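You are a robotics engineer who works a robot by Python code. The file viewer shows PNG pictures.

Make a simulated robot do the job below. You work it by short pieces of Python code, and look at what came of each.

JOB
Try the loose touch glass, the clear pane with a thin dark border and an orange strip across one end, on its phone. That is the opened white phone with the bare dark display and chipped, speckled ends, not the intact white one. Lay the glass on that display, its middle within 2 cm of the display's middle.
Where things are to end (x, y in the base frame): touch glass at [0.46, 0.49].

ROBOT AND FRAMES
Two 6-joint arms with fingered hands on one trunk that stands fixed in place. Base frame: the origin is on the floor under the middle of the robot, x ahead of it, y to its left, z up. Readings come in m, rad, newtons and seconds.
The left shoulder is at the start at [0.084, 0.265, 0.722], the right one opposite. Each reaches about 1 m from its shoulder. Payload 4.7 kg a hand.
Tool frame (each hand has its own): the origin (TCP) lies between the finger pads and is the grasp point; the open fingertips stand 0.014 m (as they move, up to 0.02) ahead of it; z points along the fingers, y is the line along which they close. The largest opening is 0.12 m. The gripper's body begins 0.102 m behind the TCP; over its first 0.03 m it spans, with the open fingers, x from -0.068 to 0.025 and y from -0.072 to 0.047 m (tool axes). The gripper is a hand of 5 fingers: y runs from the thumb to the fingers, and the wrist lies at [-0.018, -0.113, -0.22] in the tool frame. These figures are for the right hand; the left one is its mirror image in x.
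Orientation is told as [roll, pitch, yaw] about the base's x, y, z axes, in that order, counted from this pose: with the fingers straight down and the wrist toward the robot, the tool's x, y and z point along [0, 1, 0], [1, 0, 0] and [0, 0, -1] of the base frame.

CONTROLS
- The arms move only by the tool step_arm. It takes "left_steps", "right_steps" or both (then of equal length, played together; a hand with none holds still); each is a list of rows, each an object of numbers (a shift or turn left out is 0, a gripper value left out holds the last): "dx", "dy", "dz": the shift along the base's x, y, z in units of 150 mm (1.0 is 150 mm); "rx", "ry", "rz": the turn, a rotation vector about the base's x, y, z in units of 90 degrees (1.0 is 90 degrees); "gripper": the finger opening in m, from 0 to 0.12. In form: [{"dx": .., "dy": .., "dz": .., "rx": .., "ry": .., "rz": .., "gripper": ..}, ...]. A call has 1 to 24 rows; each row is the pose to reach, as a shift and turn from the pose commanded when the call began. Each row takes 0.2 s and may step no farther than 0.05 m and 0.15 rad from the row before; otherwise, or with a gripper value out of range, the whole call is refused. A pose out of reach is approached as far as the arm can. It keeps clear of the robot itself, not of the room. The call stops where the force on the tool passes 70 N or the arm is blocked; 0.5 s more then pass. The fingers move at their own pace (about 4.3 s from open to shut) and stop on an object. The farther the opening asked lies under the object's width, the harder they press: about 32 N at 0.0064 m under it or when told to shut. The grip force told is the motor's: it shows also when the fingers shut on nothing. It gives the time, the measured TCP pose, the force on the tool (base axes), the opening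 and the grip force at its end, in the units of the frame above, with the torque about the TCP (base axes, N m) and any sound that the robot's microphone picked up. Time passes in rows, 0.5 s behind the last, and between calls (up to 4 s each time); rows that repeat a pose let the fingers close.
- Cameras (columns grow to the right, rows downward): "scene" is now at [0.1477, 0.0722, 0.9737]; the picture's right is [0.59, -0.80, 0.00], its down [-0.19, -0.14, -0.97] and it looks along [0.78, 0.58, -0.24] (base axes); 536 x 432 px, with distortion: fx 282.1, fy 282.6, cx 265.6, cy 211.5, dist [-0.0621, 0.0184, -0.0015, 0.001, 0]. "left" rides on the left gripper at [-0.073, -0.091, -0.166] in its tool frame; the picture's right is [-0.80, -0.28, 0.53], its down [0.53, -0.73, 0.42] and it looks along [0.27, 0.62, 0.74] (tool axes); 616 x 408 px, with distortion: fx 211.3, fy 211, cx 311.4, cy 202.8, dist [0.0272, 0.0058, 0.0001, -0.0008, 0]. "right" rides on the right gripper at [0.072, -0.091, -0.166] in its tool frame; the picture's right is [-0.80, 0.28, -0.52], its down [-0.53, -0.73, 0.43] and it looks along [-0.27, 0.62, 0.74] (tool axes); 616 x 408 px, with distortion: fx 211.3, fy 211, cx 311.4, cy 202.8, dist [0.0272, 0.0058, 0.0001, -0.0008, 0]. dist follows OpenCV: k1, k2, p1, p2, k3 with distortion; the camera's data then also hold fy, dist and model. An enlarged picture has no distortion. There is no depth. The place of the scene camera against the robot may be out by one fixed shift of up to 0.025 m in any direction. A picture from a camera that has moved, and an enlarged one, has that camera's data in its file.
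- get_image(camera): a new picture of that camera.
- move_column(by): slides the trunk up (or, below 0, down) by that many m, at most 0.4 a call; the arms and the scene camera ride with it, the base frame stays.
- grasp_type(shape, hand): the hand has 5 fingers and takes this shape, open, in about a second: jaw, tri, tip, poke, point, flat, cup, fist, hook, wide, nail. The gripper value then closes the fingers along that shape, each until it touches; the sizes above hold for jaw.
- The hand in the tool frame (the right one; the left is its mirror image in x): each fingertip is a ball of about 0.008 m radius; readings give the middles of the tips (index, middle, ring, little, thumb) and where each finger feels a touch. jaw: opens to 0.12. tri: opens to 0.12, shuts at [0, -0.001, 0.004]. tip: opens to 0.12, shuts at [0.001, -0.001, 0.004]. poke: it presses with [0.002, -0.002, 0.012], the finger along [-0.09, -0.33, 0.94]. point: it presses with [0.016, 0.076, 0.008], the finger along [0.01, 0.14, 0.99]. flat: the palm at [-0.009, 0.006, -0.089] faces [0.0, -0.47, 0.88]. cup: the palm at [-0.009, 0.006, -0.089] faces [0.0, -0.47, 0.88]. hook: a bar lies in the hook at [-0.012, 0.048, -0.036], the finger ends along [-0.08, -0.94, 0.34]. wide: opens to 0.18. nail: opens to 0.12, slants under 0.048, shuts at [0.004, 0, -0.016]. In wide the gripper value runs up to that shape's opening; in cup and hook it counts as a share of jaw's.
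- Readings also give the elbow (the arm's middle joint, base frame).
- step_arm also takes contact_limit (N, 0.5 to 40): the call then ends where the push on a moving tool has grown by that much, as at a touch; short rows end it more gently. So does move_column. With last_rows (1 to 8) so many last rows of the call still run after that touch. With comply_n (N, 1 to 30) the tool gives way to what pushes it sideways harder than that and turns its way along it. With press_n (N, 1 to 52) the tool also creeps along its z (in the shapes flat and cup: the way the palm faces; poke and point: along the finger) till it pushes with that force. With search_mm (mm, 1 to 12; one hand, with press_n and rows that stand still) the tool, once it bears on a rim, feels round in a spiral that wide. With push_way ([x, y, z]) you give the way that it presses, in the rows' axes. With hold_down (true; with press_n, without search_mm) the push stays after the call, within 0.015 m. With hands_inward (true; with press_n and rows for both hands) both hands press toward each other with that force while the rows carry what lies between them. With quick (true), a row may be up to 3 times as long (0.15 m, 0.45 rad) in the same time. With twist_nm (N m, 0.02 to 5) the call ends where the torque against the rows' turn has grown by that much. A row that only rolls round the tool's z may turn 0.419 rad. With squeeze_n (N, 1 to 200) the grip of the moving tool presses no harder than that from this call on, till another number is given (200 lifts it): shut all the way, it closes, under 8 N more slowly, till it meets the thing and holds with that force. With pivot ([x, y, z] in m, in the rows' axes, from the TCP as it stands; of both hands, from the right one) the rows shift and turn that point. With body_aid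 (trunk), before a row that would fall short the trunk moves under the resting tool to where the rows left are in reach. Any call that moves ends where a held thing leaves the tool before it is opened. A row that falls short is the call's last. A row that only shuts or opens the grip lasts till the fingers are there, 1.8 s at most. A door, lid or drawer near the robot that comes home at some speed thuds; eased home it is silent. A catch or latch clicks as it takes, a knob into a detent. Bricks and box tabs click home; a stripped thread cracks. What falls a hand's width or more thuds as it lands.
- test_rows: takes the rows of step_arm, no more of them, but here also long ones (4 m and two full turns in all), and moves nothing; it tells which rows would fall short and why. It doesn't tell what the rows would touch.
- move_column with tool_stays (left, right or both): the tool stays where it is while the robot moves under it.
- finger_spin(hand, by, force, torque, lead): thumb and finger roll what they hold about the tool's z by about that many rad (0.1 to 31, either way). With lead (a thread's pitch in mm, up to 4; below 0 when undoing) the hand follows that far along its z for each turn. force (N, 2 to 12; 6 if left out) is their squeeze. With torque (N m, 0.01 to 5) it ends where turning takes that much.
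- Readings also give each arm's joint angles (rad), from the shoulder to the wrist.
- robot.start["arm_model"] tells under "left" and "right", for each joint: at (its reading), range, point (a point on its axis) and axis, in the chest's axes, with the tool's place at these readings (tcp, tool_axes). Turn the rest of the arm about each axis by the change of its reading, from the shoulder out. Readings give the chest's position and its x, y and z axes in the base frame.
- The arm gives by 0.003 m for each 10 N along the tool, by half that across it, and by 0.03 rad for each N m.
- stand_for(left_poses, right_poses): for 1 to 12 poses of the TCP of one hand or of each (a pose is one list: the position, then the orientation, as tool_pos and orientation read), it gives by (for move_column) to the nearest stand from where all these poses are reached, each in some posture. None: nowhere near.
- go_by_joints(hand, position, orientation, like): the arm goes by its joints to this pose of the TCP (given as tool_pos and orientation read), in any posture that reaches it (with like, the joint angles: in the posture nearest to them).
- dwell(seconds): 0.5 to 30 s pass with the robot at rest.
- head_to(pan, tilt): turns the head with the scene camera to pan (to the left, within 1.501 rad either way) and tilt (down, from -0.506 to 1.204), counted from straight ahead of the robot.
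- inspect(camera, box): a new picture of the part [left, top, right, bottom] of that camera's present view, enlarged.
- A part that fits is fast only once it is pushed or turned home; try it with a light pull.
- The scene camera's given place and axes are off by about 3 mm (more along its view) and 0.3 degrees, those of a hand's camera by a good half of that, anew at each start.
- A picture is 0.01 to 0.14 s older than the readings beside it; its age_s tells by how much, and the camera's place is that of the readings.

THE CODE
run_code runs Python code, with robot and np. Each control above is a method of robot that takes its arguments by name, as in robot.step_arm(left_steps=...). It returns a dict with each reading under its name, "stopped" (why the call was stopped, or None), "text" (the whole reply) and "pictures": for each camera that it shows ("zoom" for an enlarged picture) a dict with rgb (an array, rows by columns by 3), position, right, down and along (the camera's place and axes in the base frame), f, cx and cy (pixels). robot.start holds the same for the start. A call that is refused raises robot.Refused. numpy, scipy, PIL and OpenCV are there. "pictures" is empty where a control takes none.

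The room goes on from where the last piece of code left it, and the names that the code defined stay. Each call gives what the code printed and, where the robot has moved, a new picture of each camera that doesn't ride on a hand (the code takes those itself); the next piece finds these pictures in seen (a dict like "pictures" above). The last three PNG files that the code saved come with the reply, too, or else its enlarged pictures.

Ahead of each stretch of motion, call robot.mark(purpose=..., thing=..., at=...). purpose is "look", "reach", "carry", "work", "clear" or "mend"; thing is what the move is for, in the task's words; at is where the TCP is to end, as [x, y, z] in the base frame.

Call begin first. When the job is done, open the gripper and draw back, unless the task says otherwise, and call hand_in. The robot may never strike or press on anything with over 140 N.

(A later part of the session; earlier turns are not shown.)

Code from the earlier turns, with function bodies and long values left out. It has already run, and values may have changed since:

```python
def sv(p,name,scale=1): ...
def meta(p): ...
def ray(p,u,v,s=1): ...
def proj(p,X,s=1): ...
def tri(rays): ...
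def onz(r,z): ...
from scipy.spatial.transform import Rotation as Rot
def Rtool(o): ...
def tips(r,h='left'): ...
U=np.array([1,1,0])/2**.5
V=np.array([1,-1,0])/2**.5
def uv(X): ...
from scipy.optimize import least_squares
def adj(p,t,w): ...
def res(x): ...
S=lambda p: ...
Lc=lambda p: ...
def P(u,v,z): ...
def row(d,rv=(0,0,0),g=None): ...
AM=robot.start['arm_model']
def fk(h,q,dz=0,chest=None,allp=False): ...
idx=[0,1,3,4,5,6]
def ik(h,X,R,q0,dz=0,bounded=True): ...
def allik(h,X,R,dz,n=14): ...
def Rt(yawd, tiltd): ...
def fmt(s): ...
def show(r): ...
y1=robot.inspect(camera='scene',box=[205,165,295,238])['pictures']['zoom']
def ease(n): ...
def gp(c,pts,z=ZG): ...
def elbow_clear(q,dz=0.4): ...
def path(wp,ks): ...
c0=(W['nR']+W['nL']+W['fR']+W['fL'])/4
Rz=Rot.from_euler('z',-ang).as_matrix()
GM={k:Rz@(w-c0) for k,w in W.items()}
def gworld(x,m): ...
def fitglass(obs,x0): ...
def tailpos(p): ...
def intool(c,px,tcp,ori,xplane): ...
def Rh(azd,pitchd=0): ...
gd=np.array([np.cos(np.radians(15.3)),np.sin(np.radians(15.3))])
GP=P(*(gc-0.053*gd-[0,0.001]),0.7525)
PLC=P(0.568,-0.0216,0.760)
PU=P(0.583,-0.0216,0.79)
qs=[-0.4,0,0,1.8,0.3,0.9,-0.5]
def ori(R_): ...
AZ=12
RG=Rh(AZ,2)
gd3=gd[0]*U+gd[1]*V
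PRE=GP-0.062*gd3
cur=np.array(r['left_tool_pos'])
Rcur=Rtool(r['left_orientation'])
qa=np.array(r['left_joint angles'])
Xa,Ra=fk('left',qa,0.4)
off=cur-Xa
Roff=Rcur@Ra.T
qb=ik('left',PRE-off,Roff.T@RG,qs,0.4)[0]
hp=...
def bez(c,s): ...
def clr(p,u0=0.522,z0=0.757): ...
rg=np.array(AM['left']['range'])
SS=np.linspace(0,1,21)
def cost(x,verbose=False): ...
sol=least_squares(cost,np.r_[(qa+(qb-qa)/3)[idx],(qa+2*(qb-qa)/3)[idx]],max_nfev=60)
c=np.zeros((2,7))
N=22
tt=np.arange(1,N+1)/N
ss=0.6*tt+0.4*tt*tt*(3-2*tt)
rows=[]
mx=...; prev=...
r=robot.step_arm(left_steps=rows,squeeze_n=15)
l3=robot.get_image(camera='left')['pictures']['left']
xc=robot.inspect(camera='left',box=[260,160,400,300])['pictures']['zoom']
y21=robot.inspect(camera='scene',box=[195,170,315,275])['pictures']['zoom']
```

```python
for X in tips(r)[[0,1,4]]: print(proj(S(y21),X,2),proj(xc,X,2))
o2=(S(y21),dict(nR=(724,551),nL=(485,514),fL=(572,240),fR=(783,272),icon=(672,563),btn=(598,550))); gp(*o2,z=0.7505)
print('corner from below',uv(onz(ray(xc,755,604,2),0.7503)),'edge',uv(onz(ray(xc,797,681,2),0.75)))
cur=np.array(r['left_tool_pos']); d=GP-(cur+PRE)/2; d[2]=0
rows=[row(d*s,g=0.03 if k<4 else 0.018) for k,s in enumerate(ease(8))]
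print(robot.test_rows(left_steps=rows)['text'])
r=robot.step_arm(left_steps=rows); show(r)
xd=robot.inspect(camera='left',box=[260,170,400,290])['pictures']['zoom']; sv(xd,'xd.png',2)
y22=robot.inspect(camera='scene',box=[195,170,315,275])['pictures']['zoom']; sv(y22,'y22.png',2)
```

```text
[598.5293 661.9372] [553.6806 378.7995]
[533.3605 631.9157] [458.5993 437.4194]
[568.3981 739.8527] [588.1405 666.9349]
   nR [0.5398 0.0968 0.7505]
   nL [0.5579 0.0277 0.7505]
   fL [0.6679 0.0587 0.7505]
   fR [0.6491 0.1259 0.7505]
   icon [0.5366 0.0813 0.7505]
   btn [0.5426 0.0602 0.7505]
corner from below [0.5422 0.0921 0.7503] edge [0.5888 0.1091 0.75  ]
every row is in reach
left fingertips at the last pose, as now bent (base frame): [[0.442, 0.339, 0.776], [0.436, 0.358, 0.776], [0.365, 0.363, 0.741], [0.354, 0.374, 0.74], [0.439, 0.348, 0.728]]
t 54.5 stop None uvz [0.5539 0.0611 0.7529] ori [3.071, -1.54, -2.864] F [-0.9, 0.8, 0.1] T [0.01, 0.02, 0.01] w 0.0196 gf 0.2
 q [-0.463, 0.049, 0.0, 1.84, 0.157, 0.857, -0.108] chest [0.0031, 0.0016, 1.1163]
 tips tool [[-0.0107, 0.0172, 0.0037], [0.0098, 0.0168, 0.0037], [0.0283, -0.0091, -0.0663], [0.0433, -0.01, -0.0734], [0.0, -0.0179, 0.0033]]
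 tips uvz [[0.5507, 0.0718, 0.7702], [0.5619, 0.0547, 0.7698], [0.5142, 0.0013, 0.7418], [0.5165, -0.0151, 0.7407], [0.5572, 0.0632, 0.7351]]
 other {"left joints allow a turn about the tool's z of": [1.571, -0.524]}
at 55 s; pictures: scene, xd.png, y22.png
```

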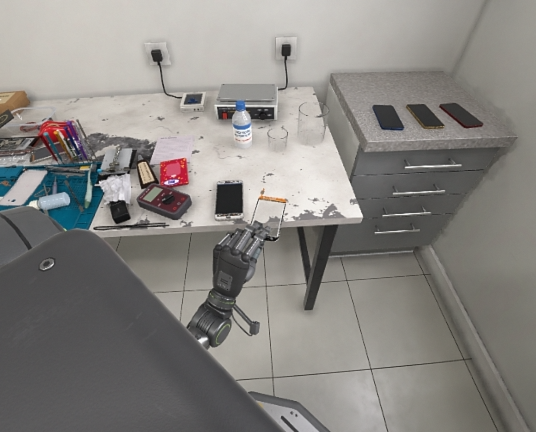

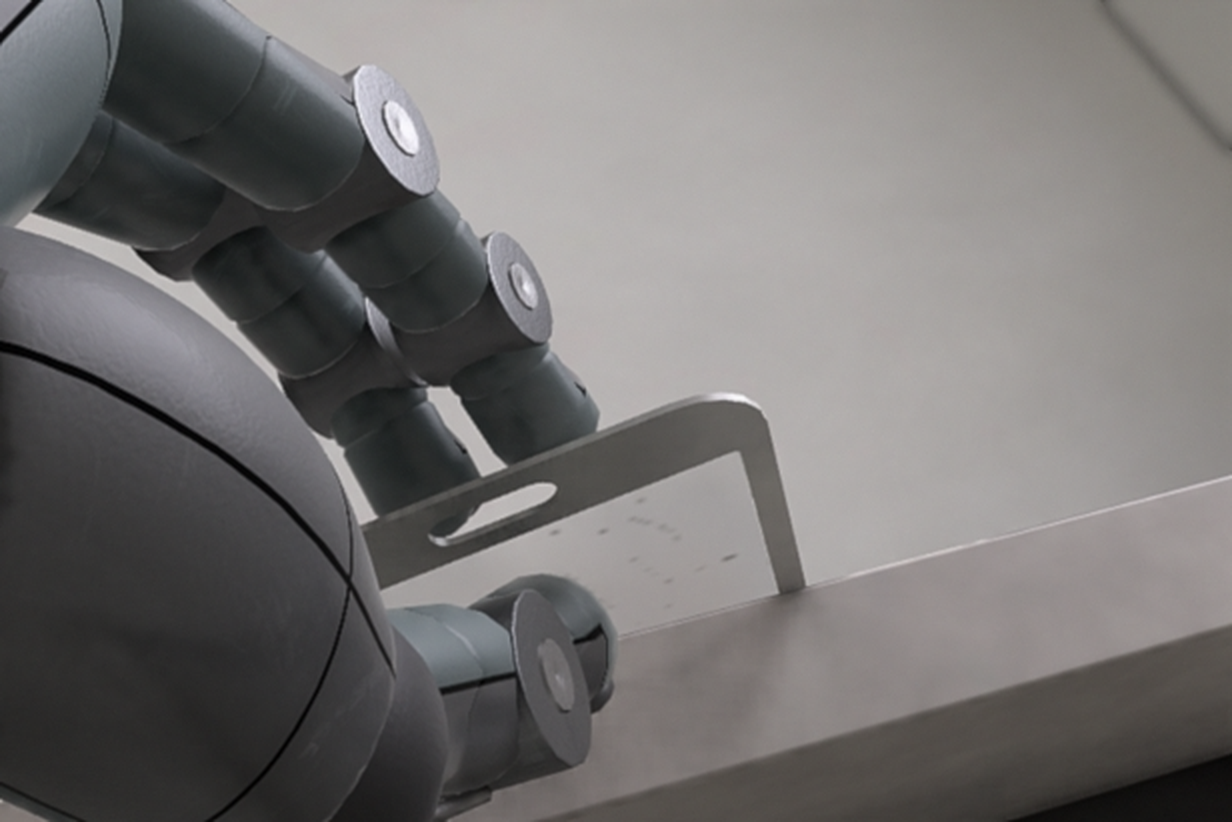

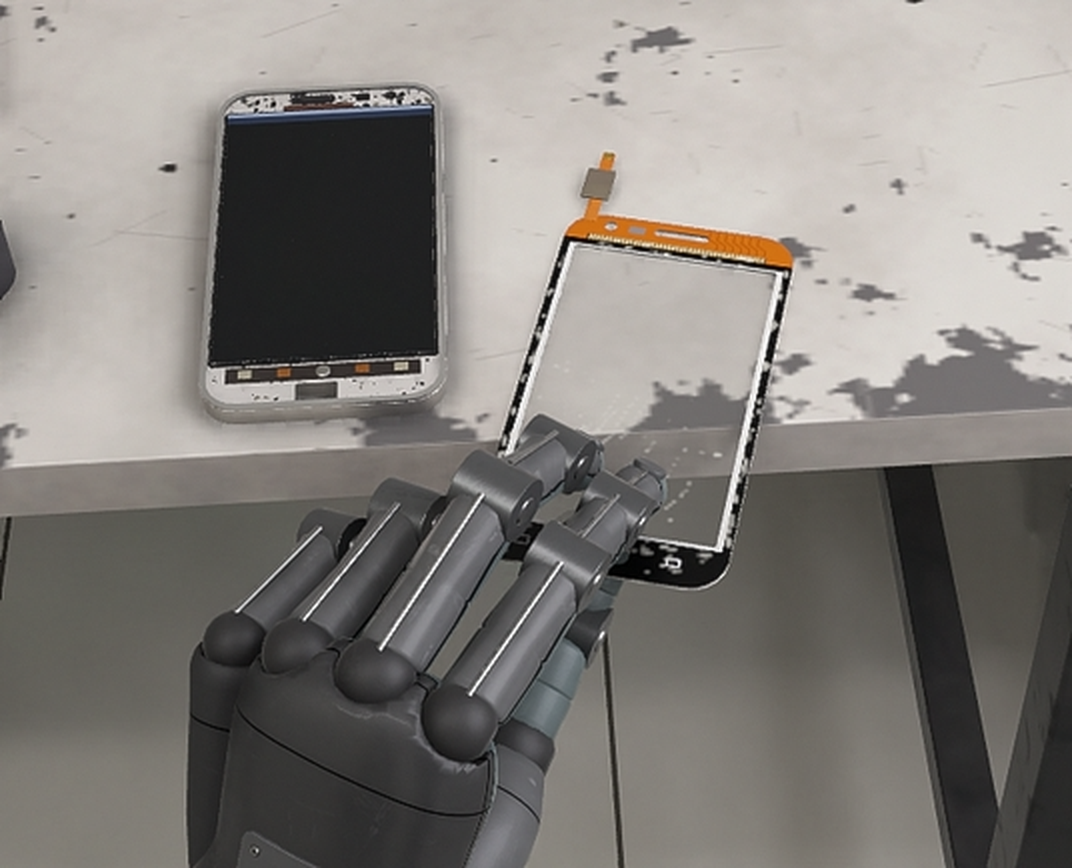

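```python
r=robot.step_arm(left_steps=[row((0,0,0),g=0.0)],squeeze_n=15); show(r); rgrip=r
xe=robot.inspect(camera='left',box=[260,170,400,290])['pictures']['zoom']; sv(xe,'xe.png',2)
y23=robot.inspect(camera='scene',box=[195,170,315,275])['pictures']['zoom']; sv(y23,'y23.png',2)
```

```text
t 56.6 stop None uvz [0.5539 0.061  0.753 ] ori [3.064, -1.539, -2.857] F [0.1, 0.4, -0.4] T [0.01, -0.04, 0.0] w 0.0 gf 15.1
 q [-0.464, 0.049, 0.0, 1.84, 0.157, 0.857, -0.108] chest [0.0031, 0.0016, 1.1163]
 tips tool [[-0.0097, 0.0074, 0.0037], [0.0098, 0.006, 0.0047], [0.0289, -0.0071, -0.0738], [0.0434, -0.0086, -0.0815], [0.0, -0.0062, 0.003]]
 tips uvz [[0.5515, 0.0711, 0.7605], [0.563, 0.0553, 0.7592], [0.5081, -0.0034, 0.7436], [0.5096, -0.0197, 0.7419], [0.5566, 0.0628, 0.7469]]
 other {'left_mean force': [-0.09, 0.0, 0.15], 'left_touch': [[-0.0105, 0.0006, 0.0045], [0.0105, 0.0002, 0.0043], None, None, [0.0005, -0.0009, 0.003]], 'right_mean force': [-0.02, 0.1, -0.04], "left joints allow a turn about the tool's z of": [1.571, -0.524]}
at 57 s; pictures: scene, xe.png, y23.png
```

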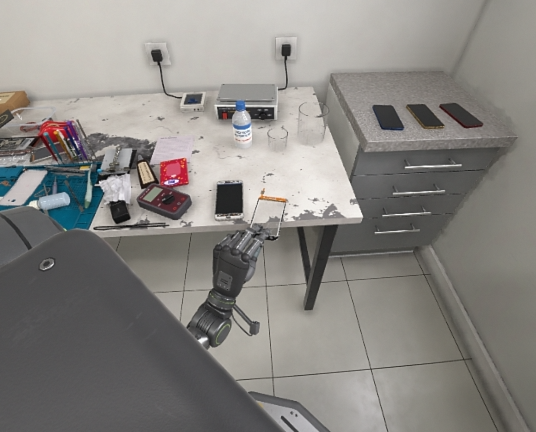

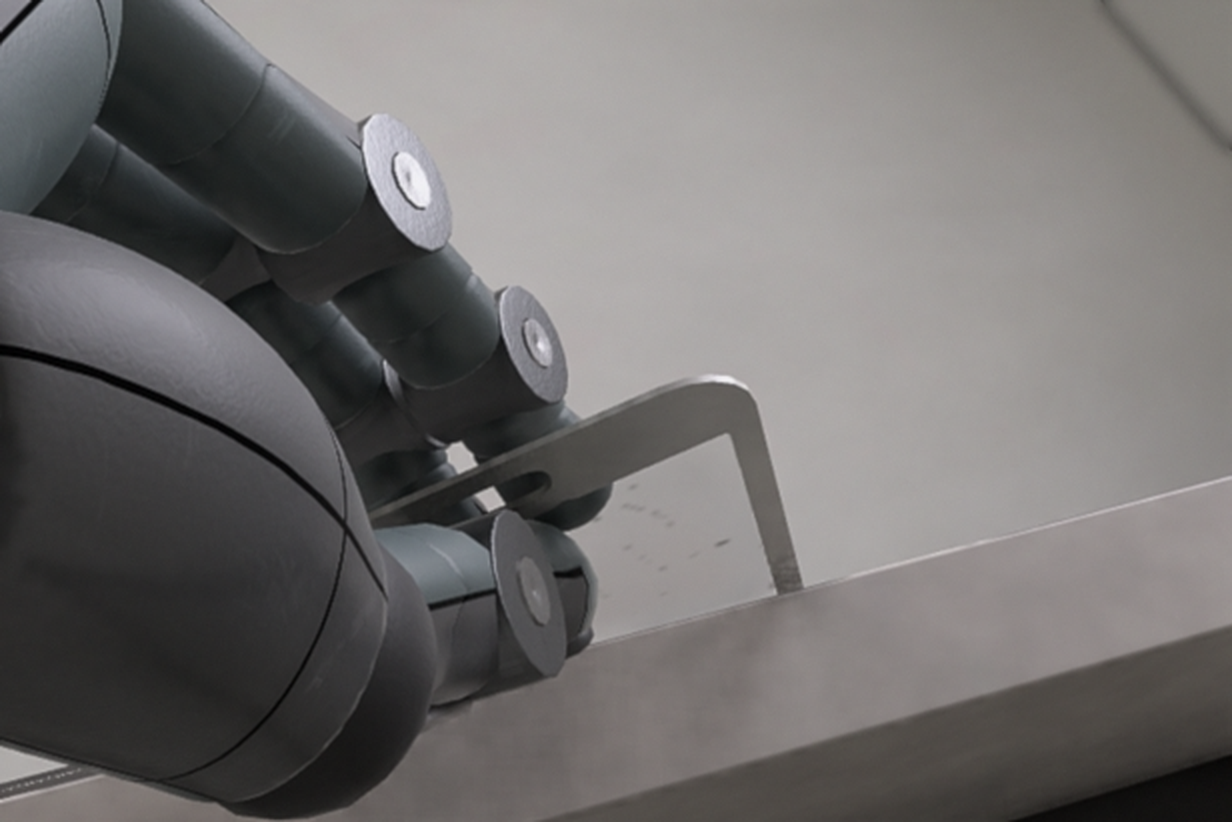

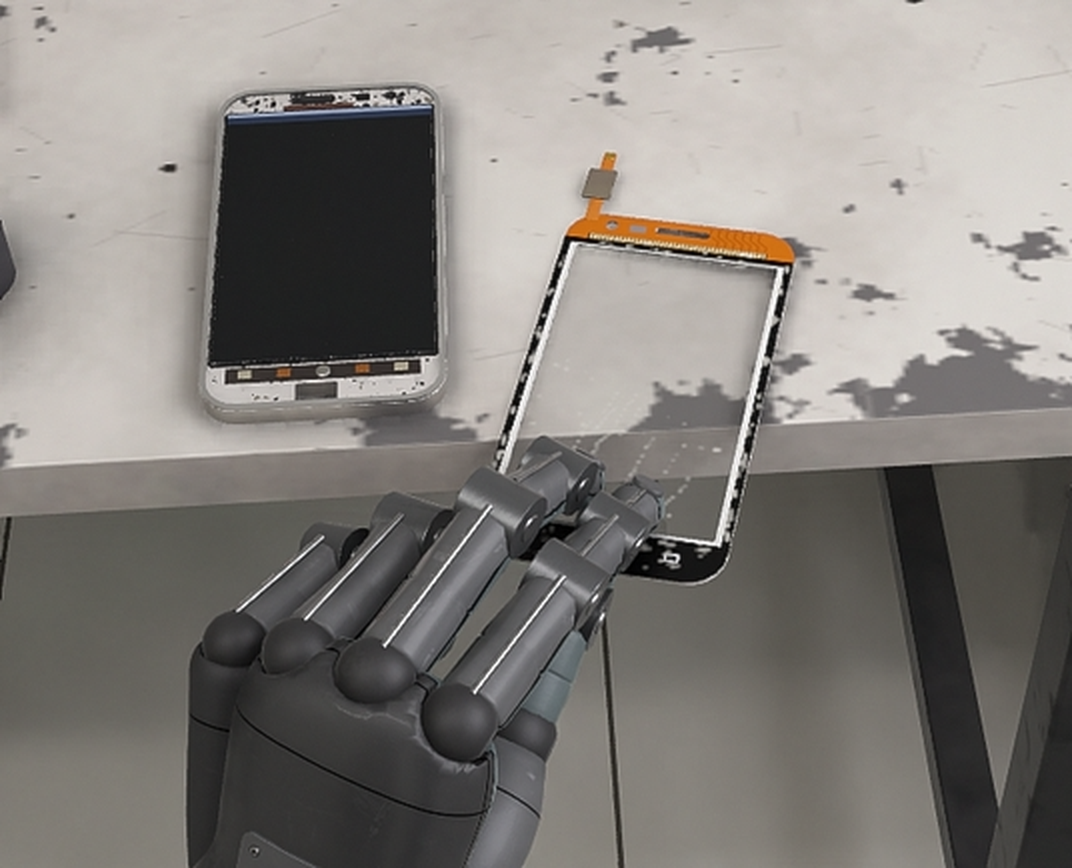

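```python
robot.mark(purpose='carry',thing='touch glass',at=[float(x) for x in P(0.569,-0.0225,0.759)])
d=P(0.010,-0.004,0.032)
rows=[row(np.array([d[0]*s*s,d[1]*s*s,d[2]*s])) for s in ease(6)]
r=robot.step_arm(left_steps=rows); show(r)
xf=robot.inspect(camera='left',box=[240,190,400,330])['pictures']['zoom']; sv(xf,'xf.png',2)
y24=robot.inspect(camera='scene',box=[205,160,305,245])['pictures']['zoom']; sv(y24,'y24.png',2)
xf2=robot.inspect(camera='left',box=[260,170,400,290])['pictures']['zoom']; sv(xf2,'xf2.png',2)
```

```text
t 58.4 stop None uvz [0.5638 0.058  0.7862] ori [3.078, -1.539, -2.87] F [-0.6, 0.9, -0.2] T [0.0, 0.03, 0.03] w 0.0 gf 15.4
 q [-0.466, 0.082, 0.0, 1.943, 0.216, 0.759, -0.148] chest [0.0031, 0.0017, 1.1163]
 tips tool [[-0.0097, 0.0074, 0.0037], [0.0113, 0.0046, 0.0046], [0.0302, -0.006, -0.0782], [0.0438, -0.0072, -0.0842], [0.0, -0.0062, 0.003]]
 tips uvz [[0.5614, 0.068, 0.7937], [0.5737, 0.051, 0.791], [0.515, -0.0099, 0.7778], [0.5174, -0.0245, 0.7764], [0.5665, 0.0597, 0.7801]]
 other {'left_touch': [[-0.0103, 0.001, 0.0036], [0.0103, -0.0005, 0.0042], None, None, [0.0001, -0.0003, 0.0038]], "left joints allow a turn about the tool's z of": [1.396, -0.524]}
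at 58 s; pictures: scene, xf.png, y24.png, xf2.png
```

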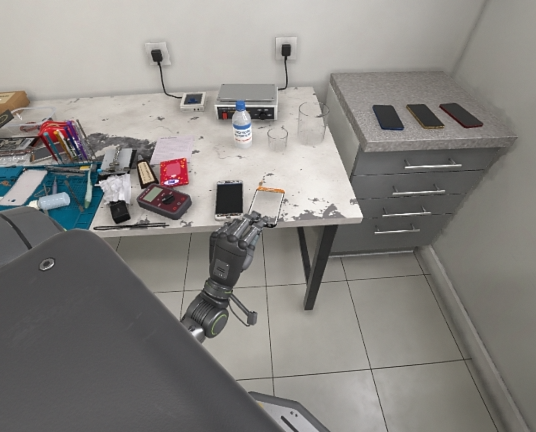

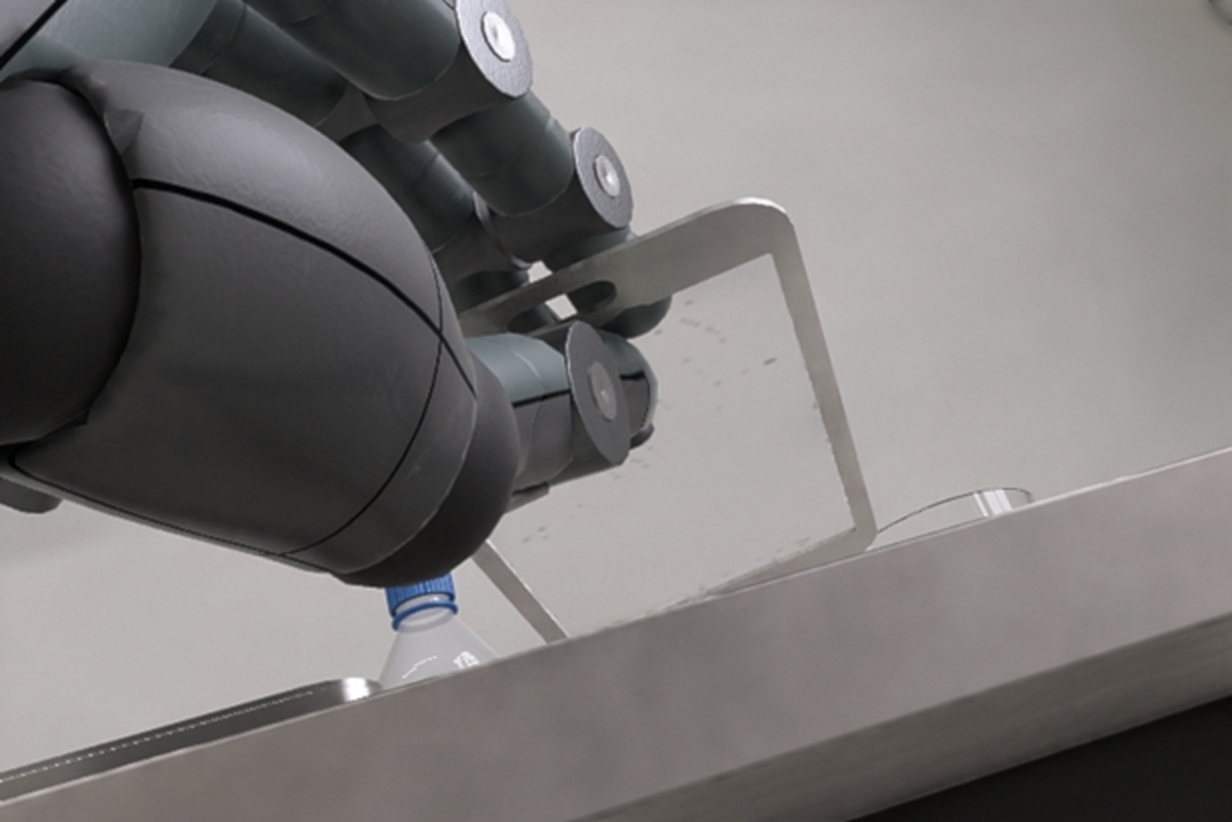

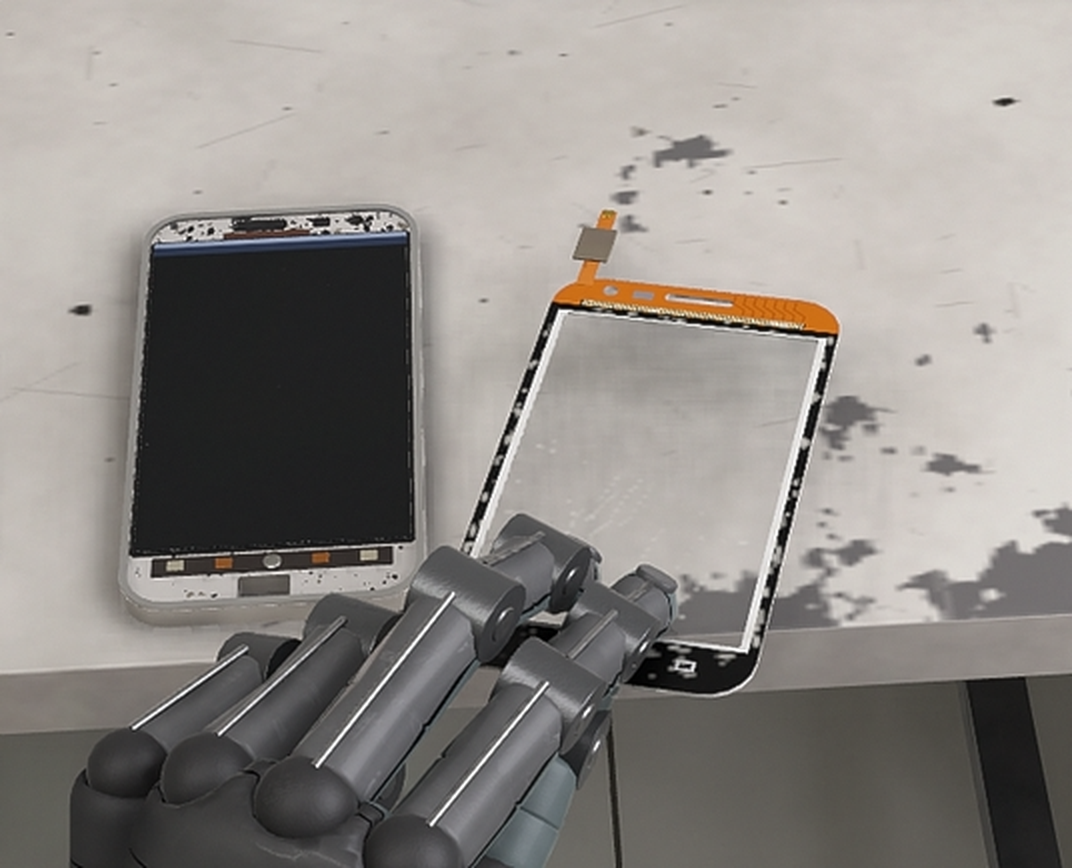

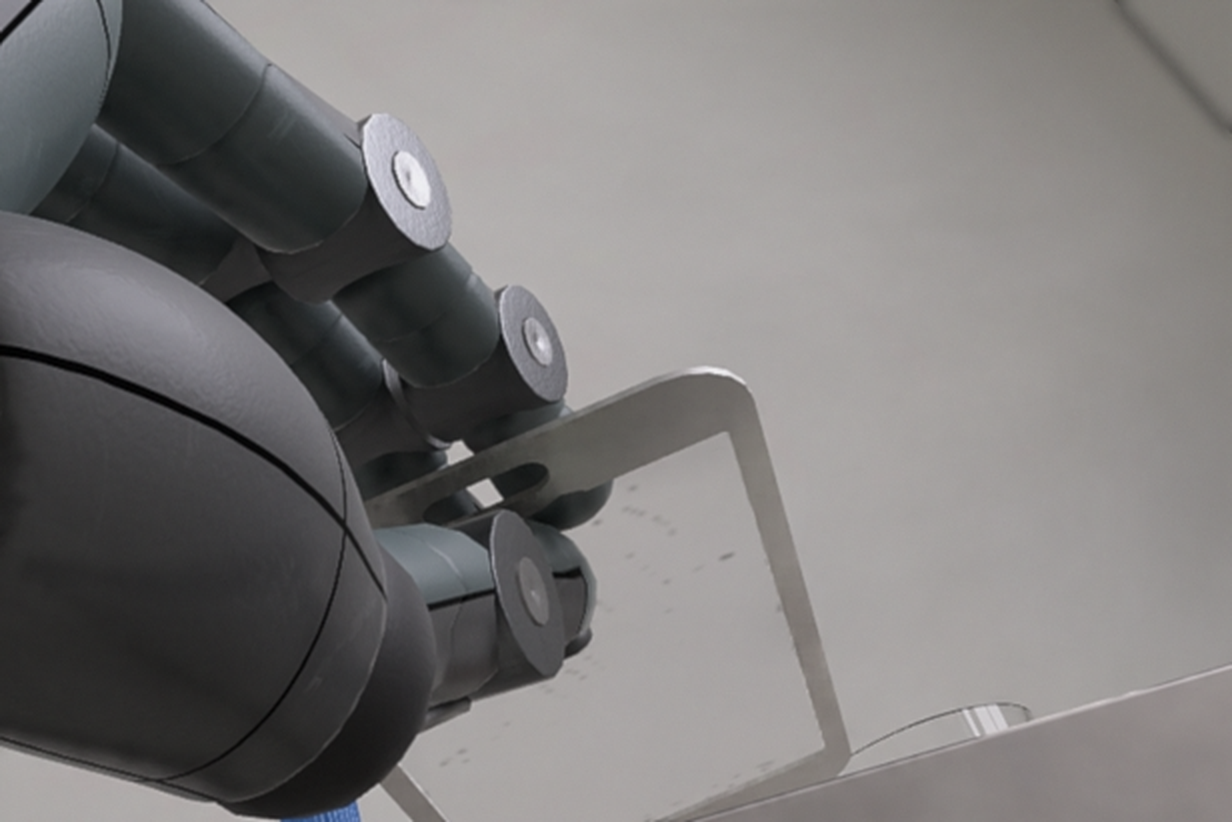

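```python
for k,p in dict(nRi=(890,598),fRi=(845,243),nLi=(582,615),fLi=(564,257)).items():
    GM[k]=Rz@(uv(onz(ray(S(y1),*p,2),0.750))-c0)+[0,0,-0.001]
print({k:GM[k] for k in('nRi','fRi','nLi','fLi')})
xnow=robot.inspect(camera='left',box=[240,190,400,330])['pictures']['zoom']; sv(xnow,'xnow.png',2)
def linedist(rr_,A,B):
    o,d=rr_; n=np.cross(d,B-A); return (A-o)@n/np.linalg.norm(n)
def ptres(c,x,pts):
    o=[]
    for k,p in pts.items():
        oo,d=ray(c,*p,2); o+=list(np.cross(gworld(x,GM[k])-oo,d))
    return o
def f(z):
    xf_=np.r_[z[0],z[1],0.751,0,0,z[2]]; xh=z[3:9]; H=lambda p:adj(p,z[9:12],z[12:15]); o=[]
    o+=ptres(S(y21),xf_,dict(nR=(724,551),nL=(485,514),fL=(572,240),fR=(783,272),icon=(672,563),btn=(598,550),tail=(609,153),chip=(598,183)))
    o+=ptres(H(xd),xf_,dict(nRi=(738,450),btn=(493,513)))+ptres(H(xc),xf_,dict(nRi=(755,604)))
    o.append(linedist(ray(H(xd),779,594,2),gworld(xf_,GM['nRi']),gworld(xf_,GM['fRi'])))
    for c,p in [(xd,(1230,480)),(xd,(620,637)),(xf,(1230,447)),(xf,(0,803)),(xf,(570,638)),(xc,(797,681))]: o.append(0.5*linedist(ray(H(c),*p,2),P(0.587,0,0.75),P(0.587,0.1,0.75)))
    o+=ptres(S(y24),xh,dict(nR=(748,652),fL=(560,309),fR=(829,338),icon=(684,666),tail=(608,211),chip=(595,244),hole=(610,290),oL=(553,303)))
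    o+=ptres(H(xf),xh,dict(nRi=(771,253),fRi=(854,527),btn=(562,306)))
    for p in [(490,541),(569,637)]: o.append(linedist(ray(H(xf),*p,2),gworld(xh,GM['nLi']),gworld(xh,GM['fLi'])))
    return np.r_[np.array(o)/0.0005,z[9:12]/0.003,z[12:15]/0.004]
s=least_squares(f,np.r_[0.604,0.077,0.27,0.613,0.073,0.78,0,0,0.27,np.zeros(6)]); z=s.x
print(z[:3],z[9:]); xh=z[3:9]; print(xh[:3],np.degrees(xh[3:]),np.abs(s.fun).max())
for n,m in dict(nL=(-0.0715,-0.038,0),nR=(-0.0715,0.038,0),fL=(0.0715,-0.038,0),fR=(0.0715,0.038,0),tail=GM['tail'],grip=(-0.049,0,0)).items(): print('  ',n,uv(gworld(xh,np.array(m))))
print('phone top from below', [uv(ray(adj(xf,z[9:12],z[12:15]),*p,2)[0]+ray(adj(xf,z[9:12],z[12:15]),*p,2)[1]*(0.5965-ray(adj(xf,z[9:12],z[12:15]),*p,2)[0]@U)/(ray(adj(xf,z[9:12],z[12:15]),*p,2)[1]@U)) for p in [(0,772),(200,714)]])
```

```text
{'nRi': array([-0.0548,  0.0333, -0.001 ]), 'fRi': array([ 0.0558,  0.0332, -0.001 ]), 'nLi': array([-0.0553, -0.0329, -0.001 ]), 'fLi': array([ 0.0553, -0.0333, -0.001 ])}
[0.6032 0.077  0.2697] [-0.0007 -0.0022 -0.0005  0.0002  0.0001 -0.0017]
[0.6134 0.0731 0.7815] [ 2.6126  4.7364 15.5389] 1.1847032908017807
   nL [0.5548 0.0174 0.7856]
   nR [0.5348 0.0907 0.7891]
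   fL [0.6921 0.0556 0.7738]
   fR [0.6721 0.1288 0.7773]
   tail [0.717  0.0696 0.7718]
   grip [0.5664 0.0601 0.7855]
phone top from below [array([ 0.5965, -0.04  ,  0.7569]), array([ 0.5965, -0.0102,  0.7571])]
at 58 s; pictures: xnow.png
```

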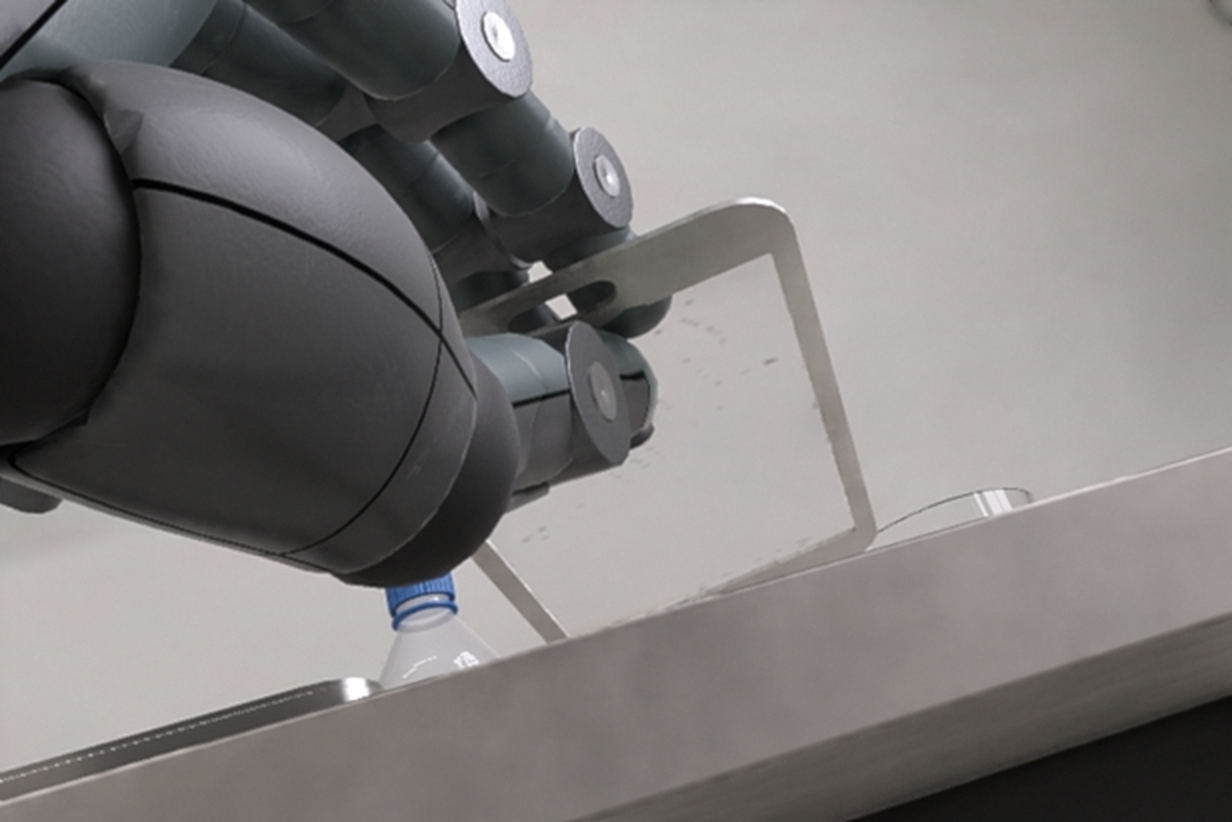

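```python
B=np.c_[U,V,[0,0,1]]
def gpose(x): return B@x[:3], B@Rot.from_euler('xyz',x[3:6]).as_matrix()@B.T
cur=np.array(r['left_tool_pos']); Rcur=Rtool(r['left_orientation'])
gX,gR=gpose(xh); tX,tR=gpose(np.array([0.6205,-0.0206,0.764,0,np.radians(0.5),0]))
dR=tR@gR.T; T=tX+dR@(cur-gX); rv=Rot.from_matrix(dR).as_rotvec(); print(uv(T),rv, 'thumb',uv(T+dR@Rcur@np.array([0,-0.0062,0.003])))
N=11; rows=[]
for k,s_ in enumerate(np.r_[ease(9),1,1]):
    d=(T-cur)*s_; sz=np.clip((k-3)/7,0,1); d[2]=(T-cur)[2]*sz*sz*(3-2*sz)
    rows.append(row(d,rv*s_))
t=robot.test_rows(left_steps=rows)['text']; print(t)
if t.startswith('every'):
    r=robot.step_arm(left_steps=rows); show(r)
    xg1=robot.inspect(camera='left',box=[240,190,400,330])['pictures']['zoom']; sv(xg1,'xg1.png',2)
    y25=robot.inspect(camera='scene',box=[185,170,275,245])['pictures']['zoom']; sv(y25,'y25.png',2)
```

```text
[ 0.5684 -0.0219  0.765 ] [ 0.0812 -0.0314  0.2689] thumb [ 0.5719 -0.0212  0.7591]
every row is in reach
left fingertips at the last pose, as now bent (base frame): [[0.394, 0.409, 0.77], [0.386, 0.429, 0.77], [0.304, 0.409, 0.752], [0.292, 0.418, 0.752], [0.389, 0.419, 0.757]]
t 61.0 stop None uvz [ 0.5679 -0.0221  0.7637] ori [2.552, -1.461, -2.075] F [-0.4, 0.5, -0.9] T [-0.01, 0.01, 0.02] w 0.0 gf 14.7
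 q [-0.522, 0.106, 0.0, 1.855, 0.396, 0.991, -0.433] chest [0.0029, 0.0018, 1.1163]
 tips tool [[-0.0097, 0.0074, 0.0037], [0.0113, 0.0046, 0.0046], [0.03, -0.0051, -0.0785], [0.0446, -0.006, -0.0843], [-0.0002, -0.0079, 0.003]]
 tips uvz [[0.5677, -0.0115, 0.7708], [0.5751, -0.0313, 0.7694], [0.503, -0.0748, 0.7533], [0.502, -0.0905, 0.7528], [0.5715, -0.0213, 0.7561]]
 other {'left_touch': [[-0.0105, 0.0015, 0.0042], [0.01, -0.0008, 0.0039], None, None, [0.0009, -0.001, 0.004]], "left joints allow a turn about the tool's z of": [1.571, -0.698]}
at 61 s; pictures: scene, xg1.png, y25.png
```

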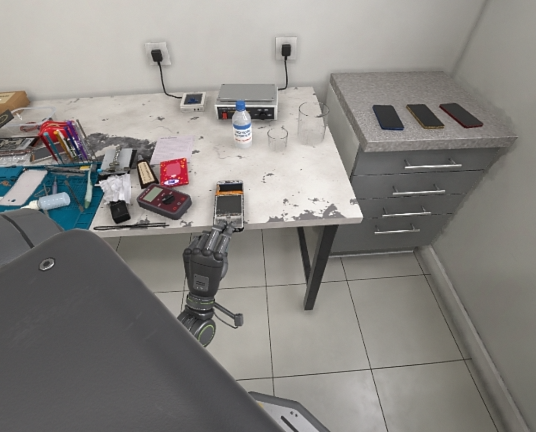

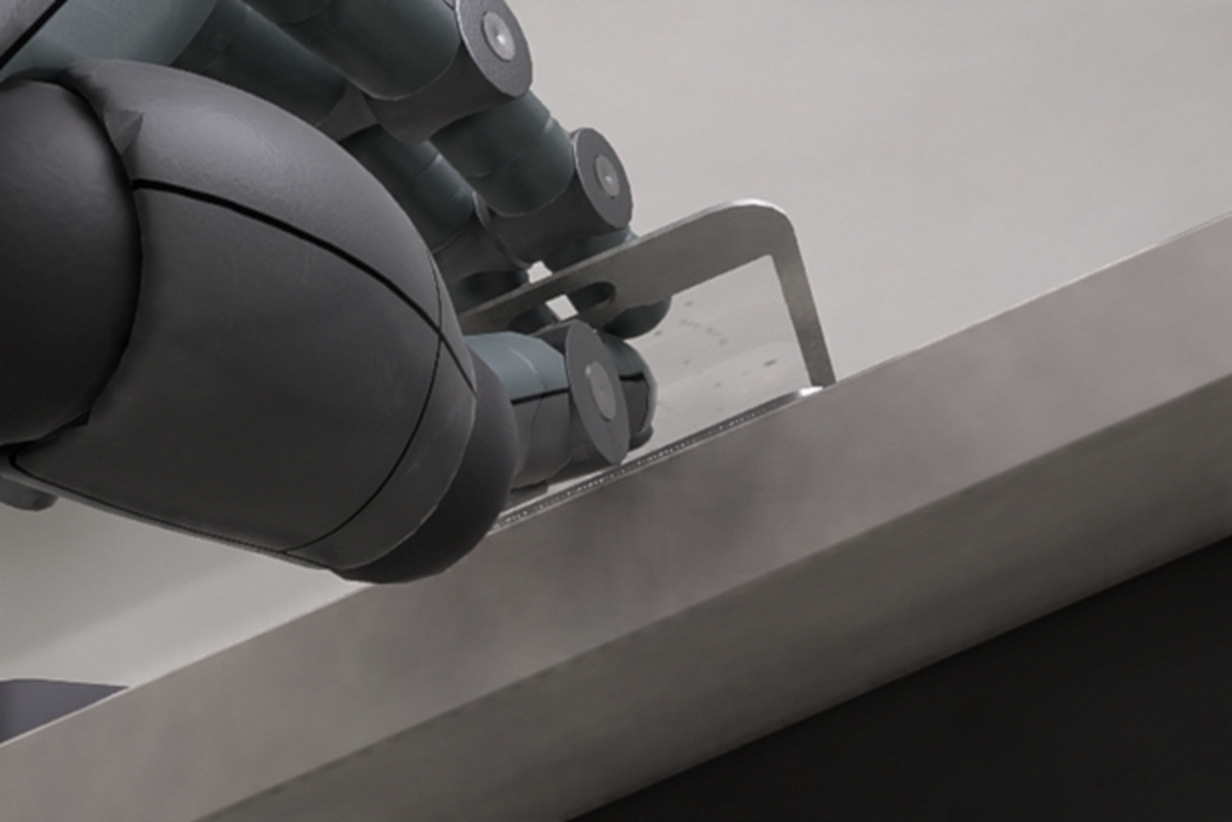

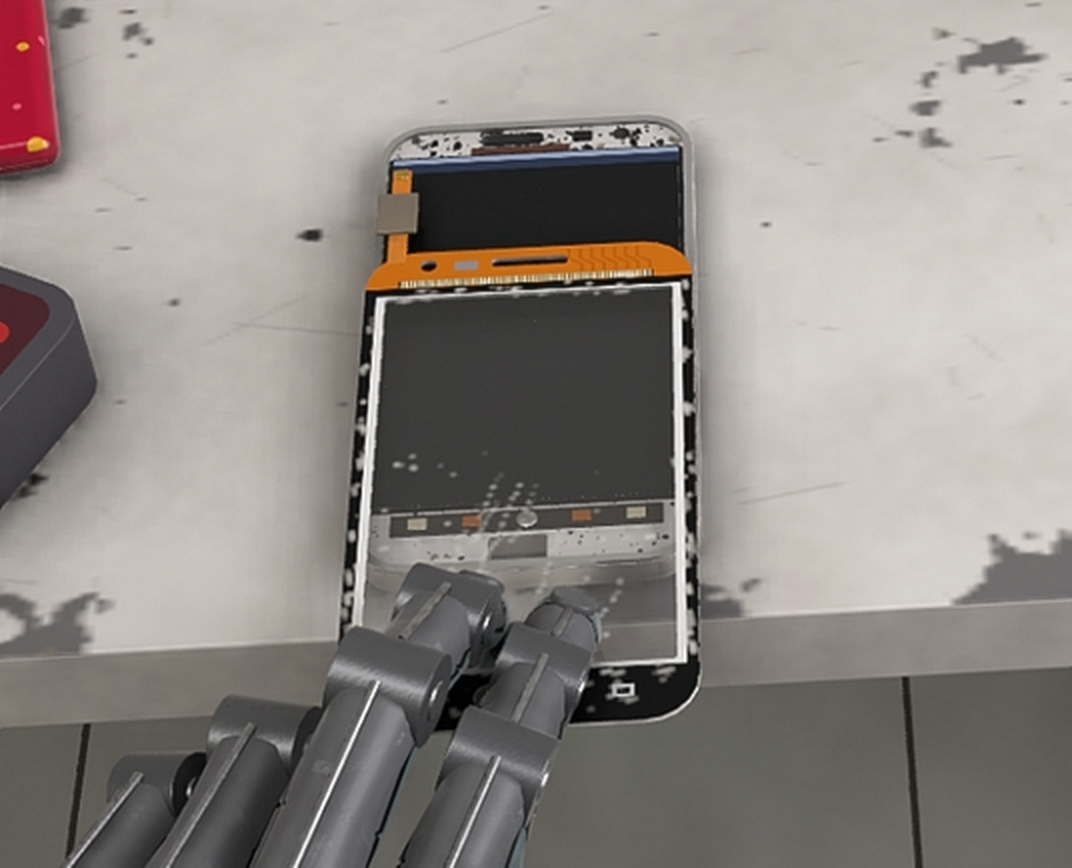

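```python
g_={k:uv(onz(ray(S(y25),*p,2),0.763)) for k,p in dict(nR=(686,661),fL=(376,296),fR=(679,281),icon=(623,690)).items()}; print(g_)
pb=uv(onz(ray(S(y25),526,519,2),0.7565)); print('phone btn',pb)
dv=pb[1]-np.mean([(g_['fL'][1]+g_['fR'][1])/2,g_['nR'][1]-0.0353]); print(dv)
d=P(0,dv,-0.005)
r=robot.step_arm(left_steps=[row(d*s_) for s_ in ease(4)],contact_limit=4); show(r)
xg2=robot.inspect(camera='left',box=[240,190,400,330])['pictures']['zoom']; sv(xg2,'xg2.png',2)
if r['stopped'] is None and r['left_tool_pos'][2]<0.761:
    robot.mark(purpose='clear',thing='touch glass',at=[float(x) for x in r['left_tool_pos']])
    r=robot.step_arm(left_steps=[row((0,0,0),g=0.024)]); show(r)
xg3=robot.inspect(camera='left',box=[240,190,400,330])['pictures']['zoom']; sv(xg3,'xg3.png',2)
y26=robot.inspect(camera='scene',box=[185,170,275,245])['pictures']['zoom']; sv(y26,'y26.png',2)
```

```text
{'nR': array([0.5647, 0.0144, 0.763 ]), 'fL': array([ 0.6762, -0.0559,  0.763 ]), 'fR': array([0.6765, 0.0139, 0.763 ]), 'icon': array([0.5579, 0.0012, 0.763 ])}
phone btn [ 0.6117 -0.0207  0.7565]
0.0003313156048112727
t 62.1 stop None uvz [ 0.5687 -0.0214  0.7598] ori [2.544, -1.462, -2.069] F [-0.7, 0.9, 0.0] T [-0.01, -0.01, 0.01] w 0.0 gf 14.9
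 q [-0.518, 0.105, 0.0, 1.843, 0.393, 0.998, -0.429] chest [0.0029, 0.0018, 1.1163]
 tips tool [[-0.0097, 0.0074, 0.0037], [0.0113, 0.0046, 0.0046], [0.03, -0.0051, -0.0785], [0.0446, -0.006, -0.0843], [-0.0002, -0.0079, 0.003]]
 tips uvz [[0.5685, -0.0108, 0.7669], [0.576, -0.0306, 0.7655], [0.5039, -0.0742, 0.7495], [0.503, -0.0899, 0.749], [0.5723, -0.0206, 0.7522]]
 other {'left_touch': [[-0.0105, 0.0007, 0.0037], [0.0098, -0.0018, 0.0041], None, None, [0.0004, -0.0009, 0.0039]], "left joints allow a turn about the tool's z of": [1.571, -0.698]}
t 64.1 stop None uvz [ 0.5687 -0.0214  0.7598] ori [2.546, -1.461, -2.072] F [0.1, -0.5, -0.2] T [-0.03, -0.01, 0.0] w 0.0231 gf 0.0
 q [-0.517, 0.105, 0.0, 1.841, 0.393, 1.0, -0.429] chest [0.0029, 0.0018, 1.1163]
 tips tool [[-0.0095, 0.0197, 0.0045], [0.0096, 0.0208, 0.0055], [0.0299, -0.0087, -0.0654], [0.0434, -0.0086, -0.0739], [-0.0001, -0.0203, 0.004]]
 tips uvz [[0.568, -0.0103, 0.7792], [0.5746, -0.0282, 0.7816], [0.5167, -0.0702, 0.7471], [0.5127, -0.0856, 0.7472], [0.5745, -0.0207, 0.74]]
 other {'left_mean force': [-0.05, -0.02, -0.11], 'right_mean force': [0.01, 0.06, 0.03], "left joints allow a turn about the tool's z of": [1.571, -0.698]}
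at 64 s; pictures: scene, xg2.png, xg3.png, y26.png
```

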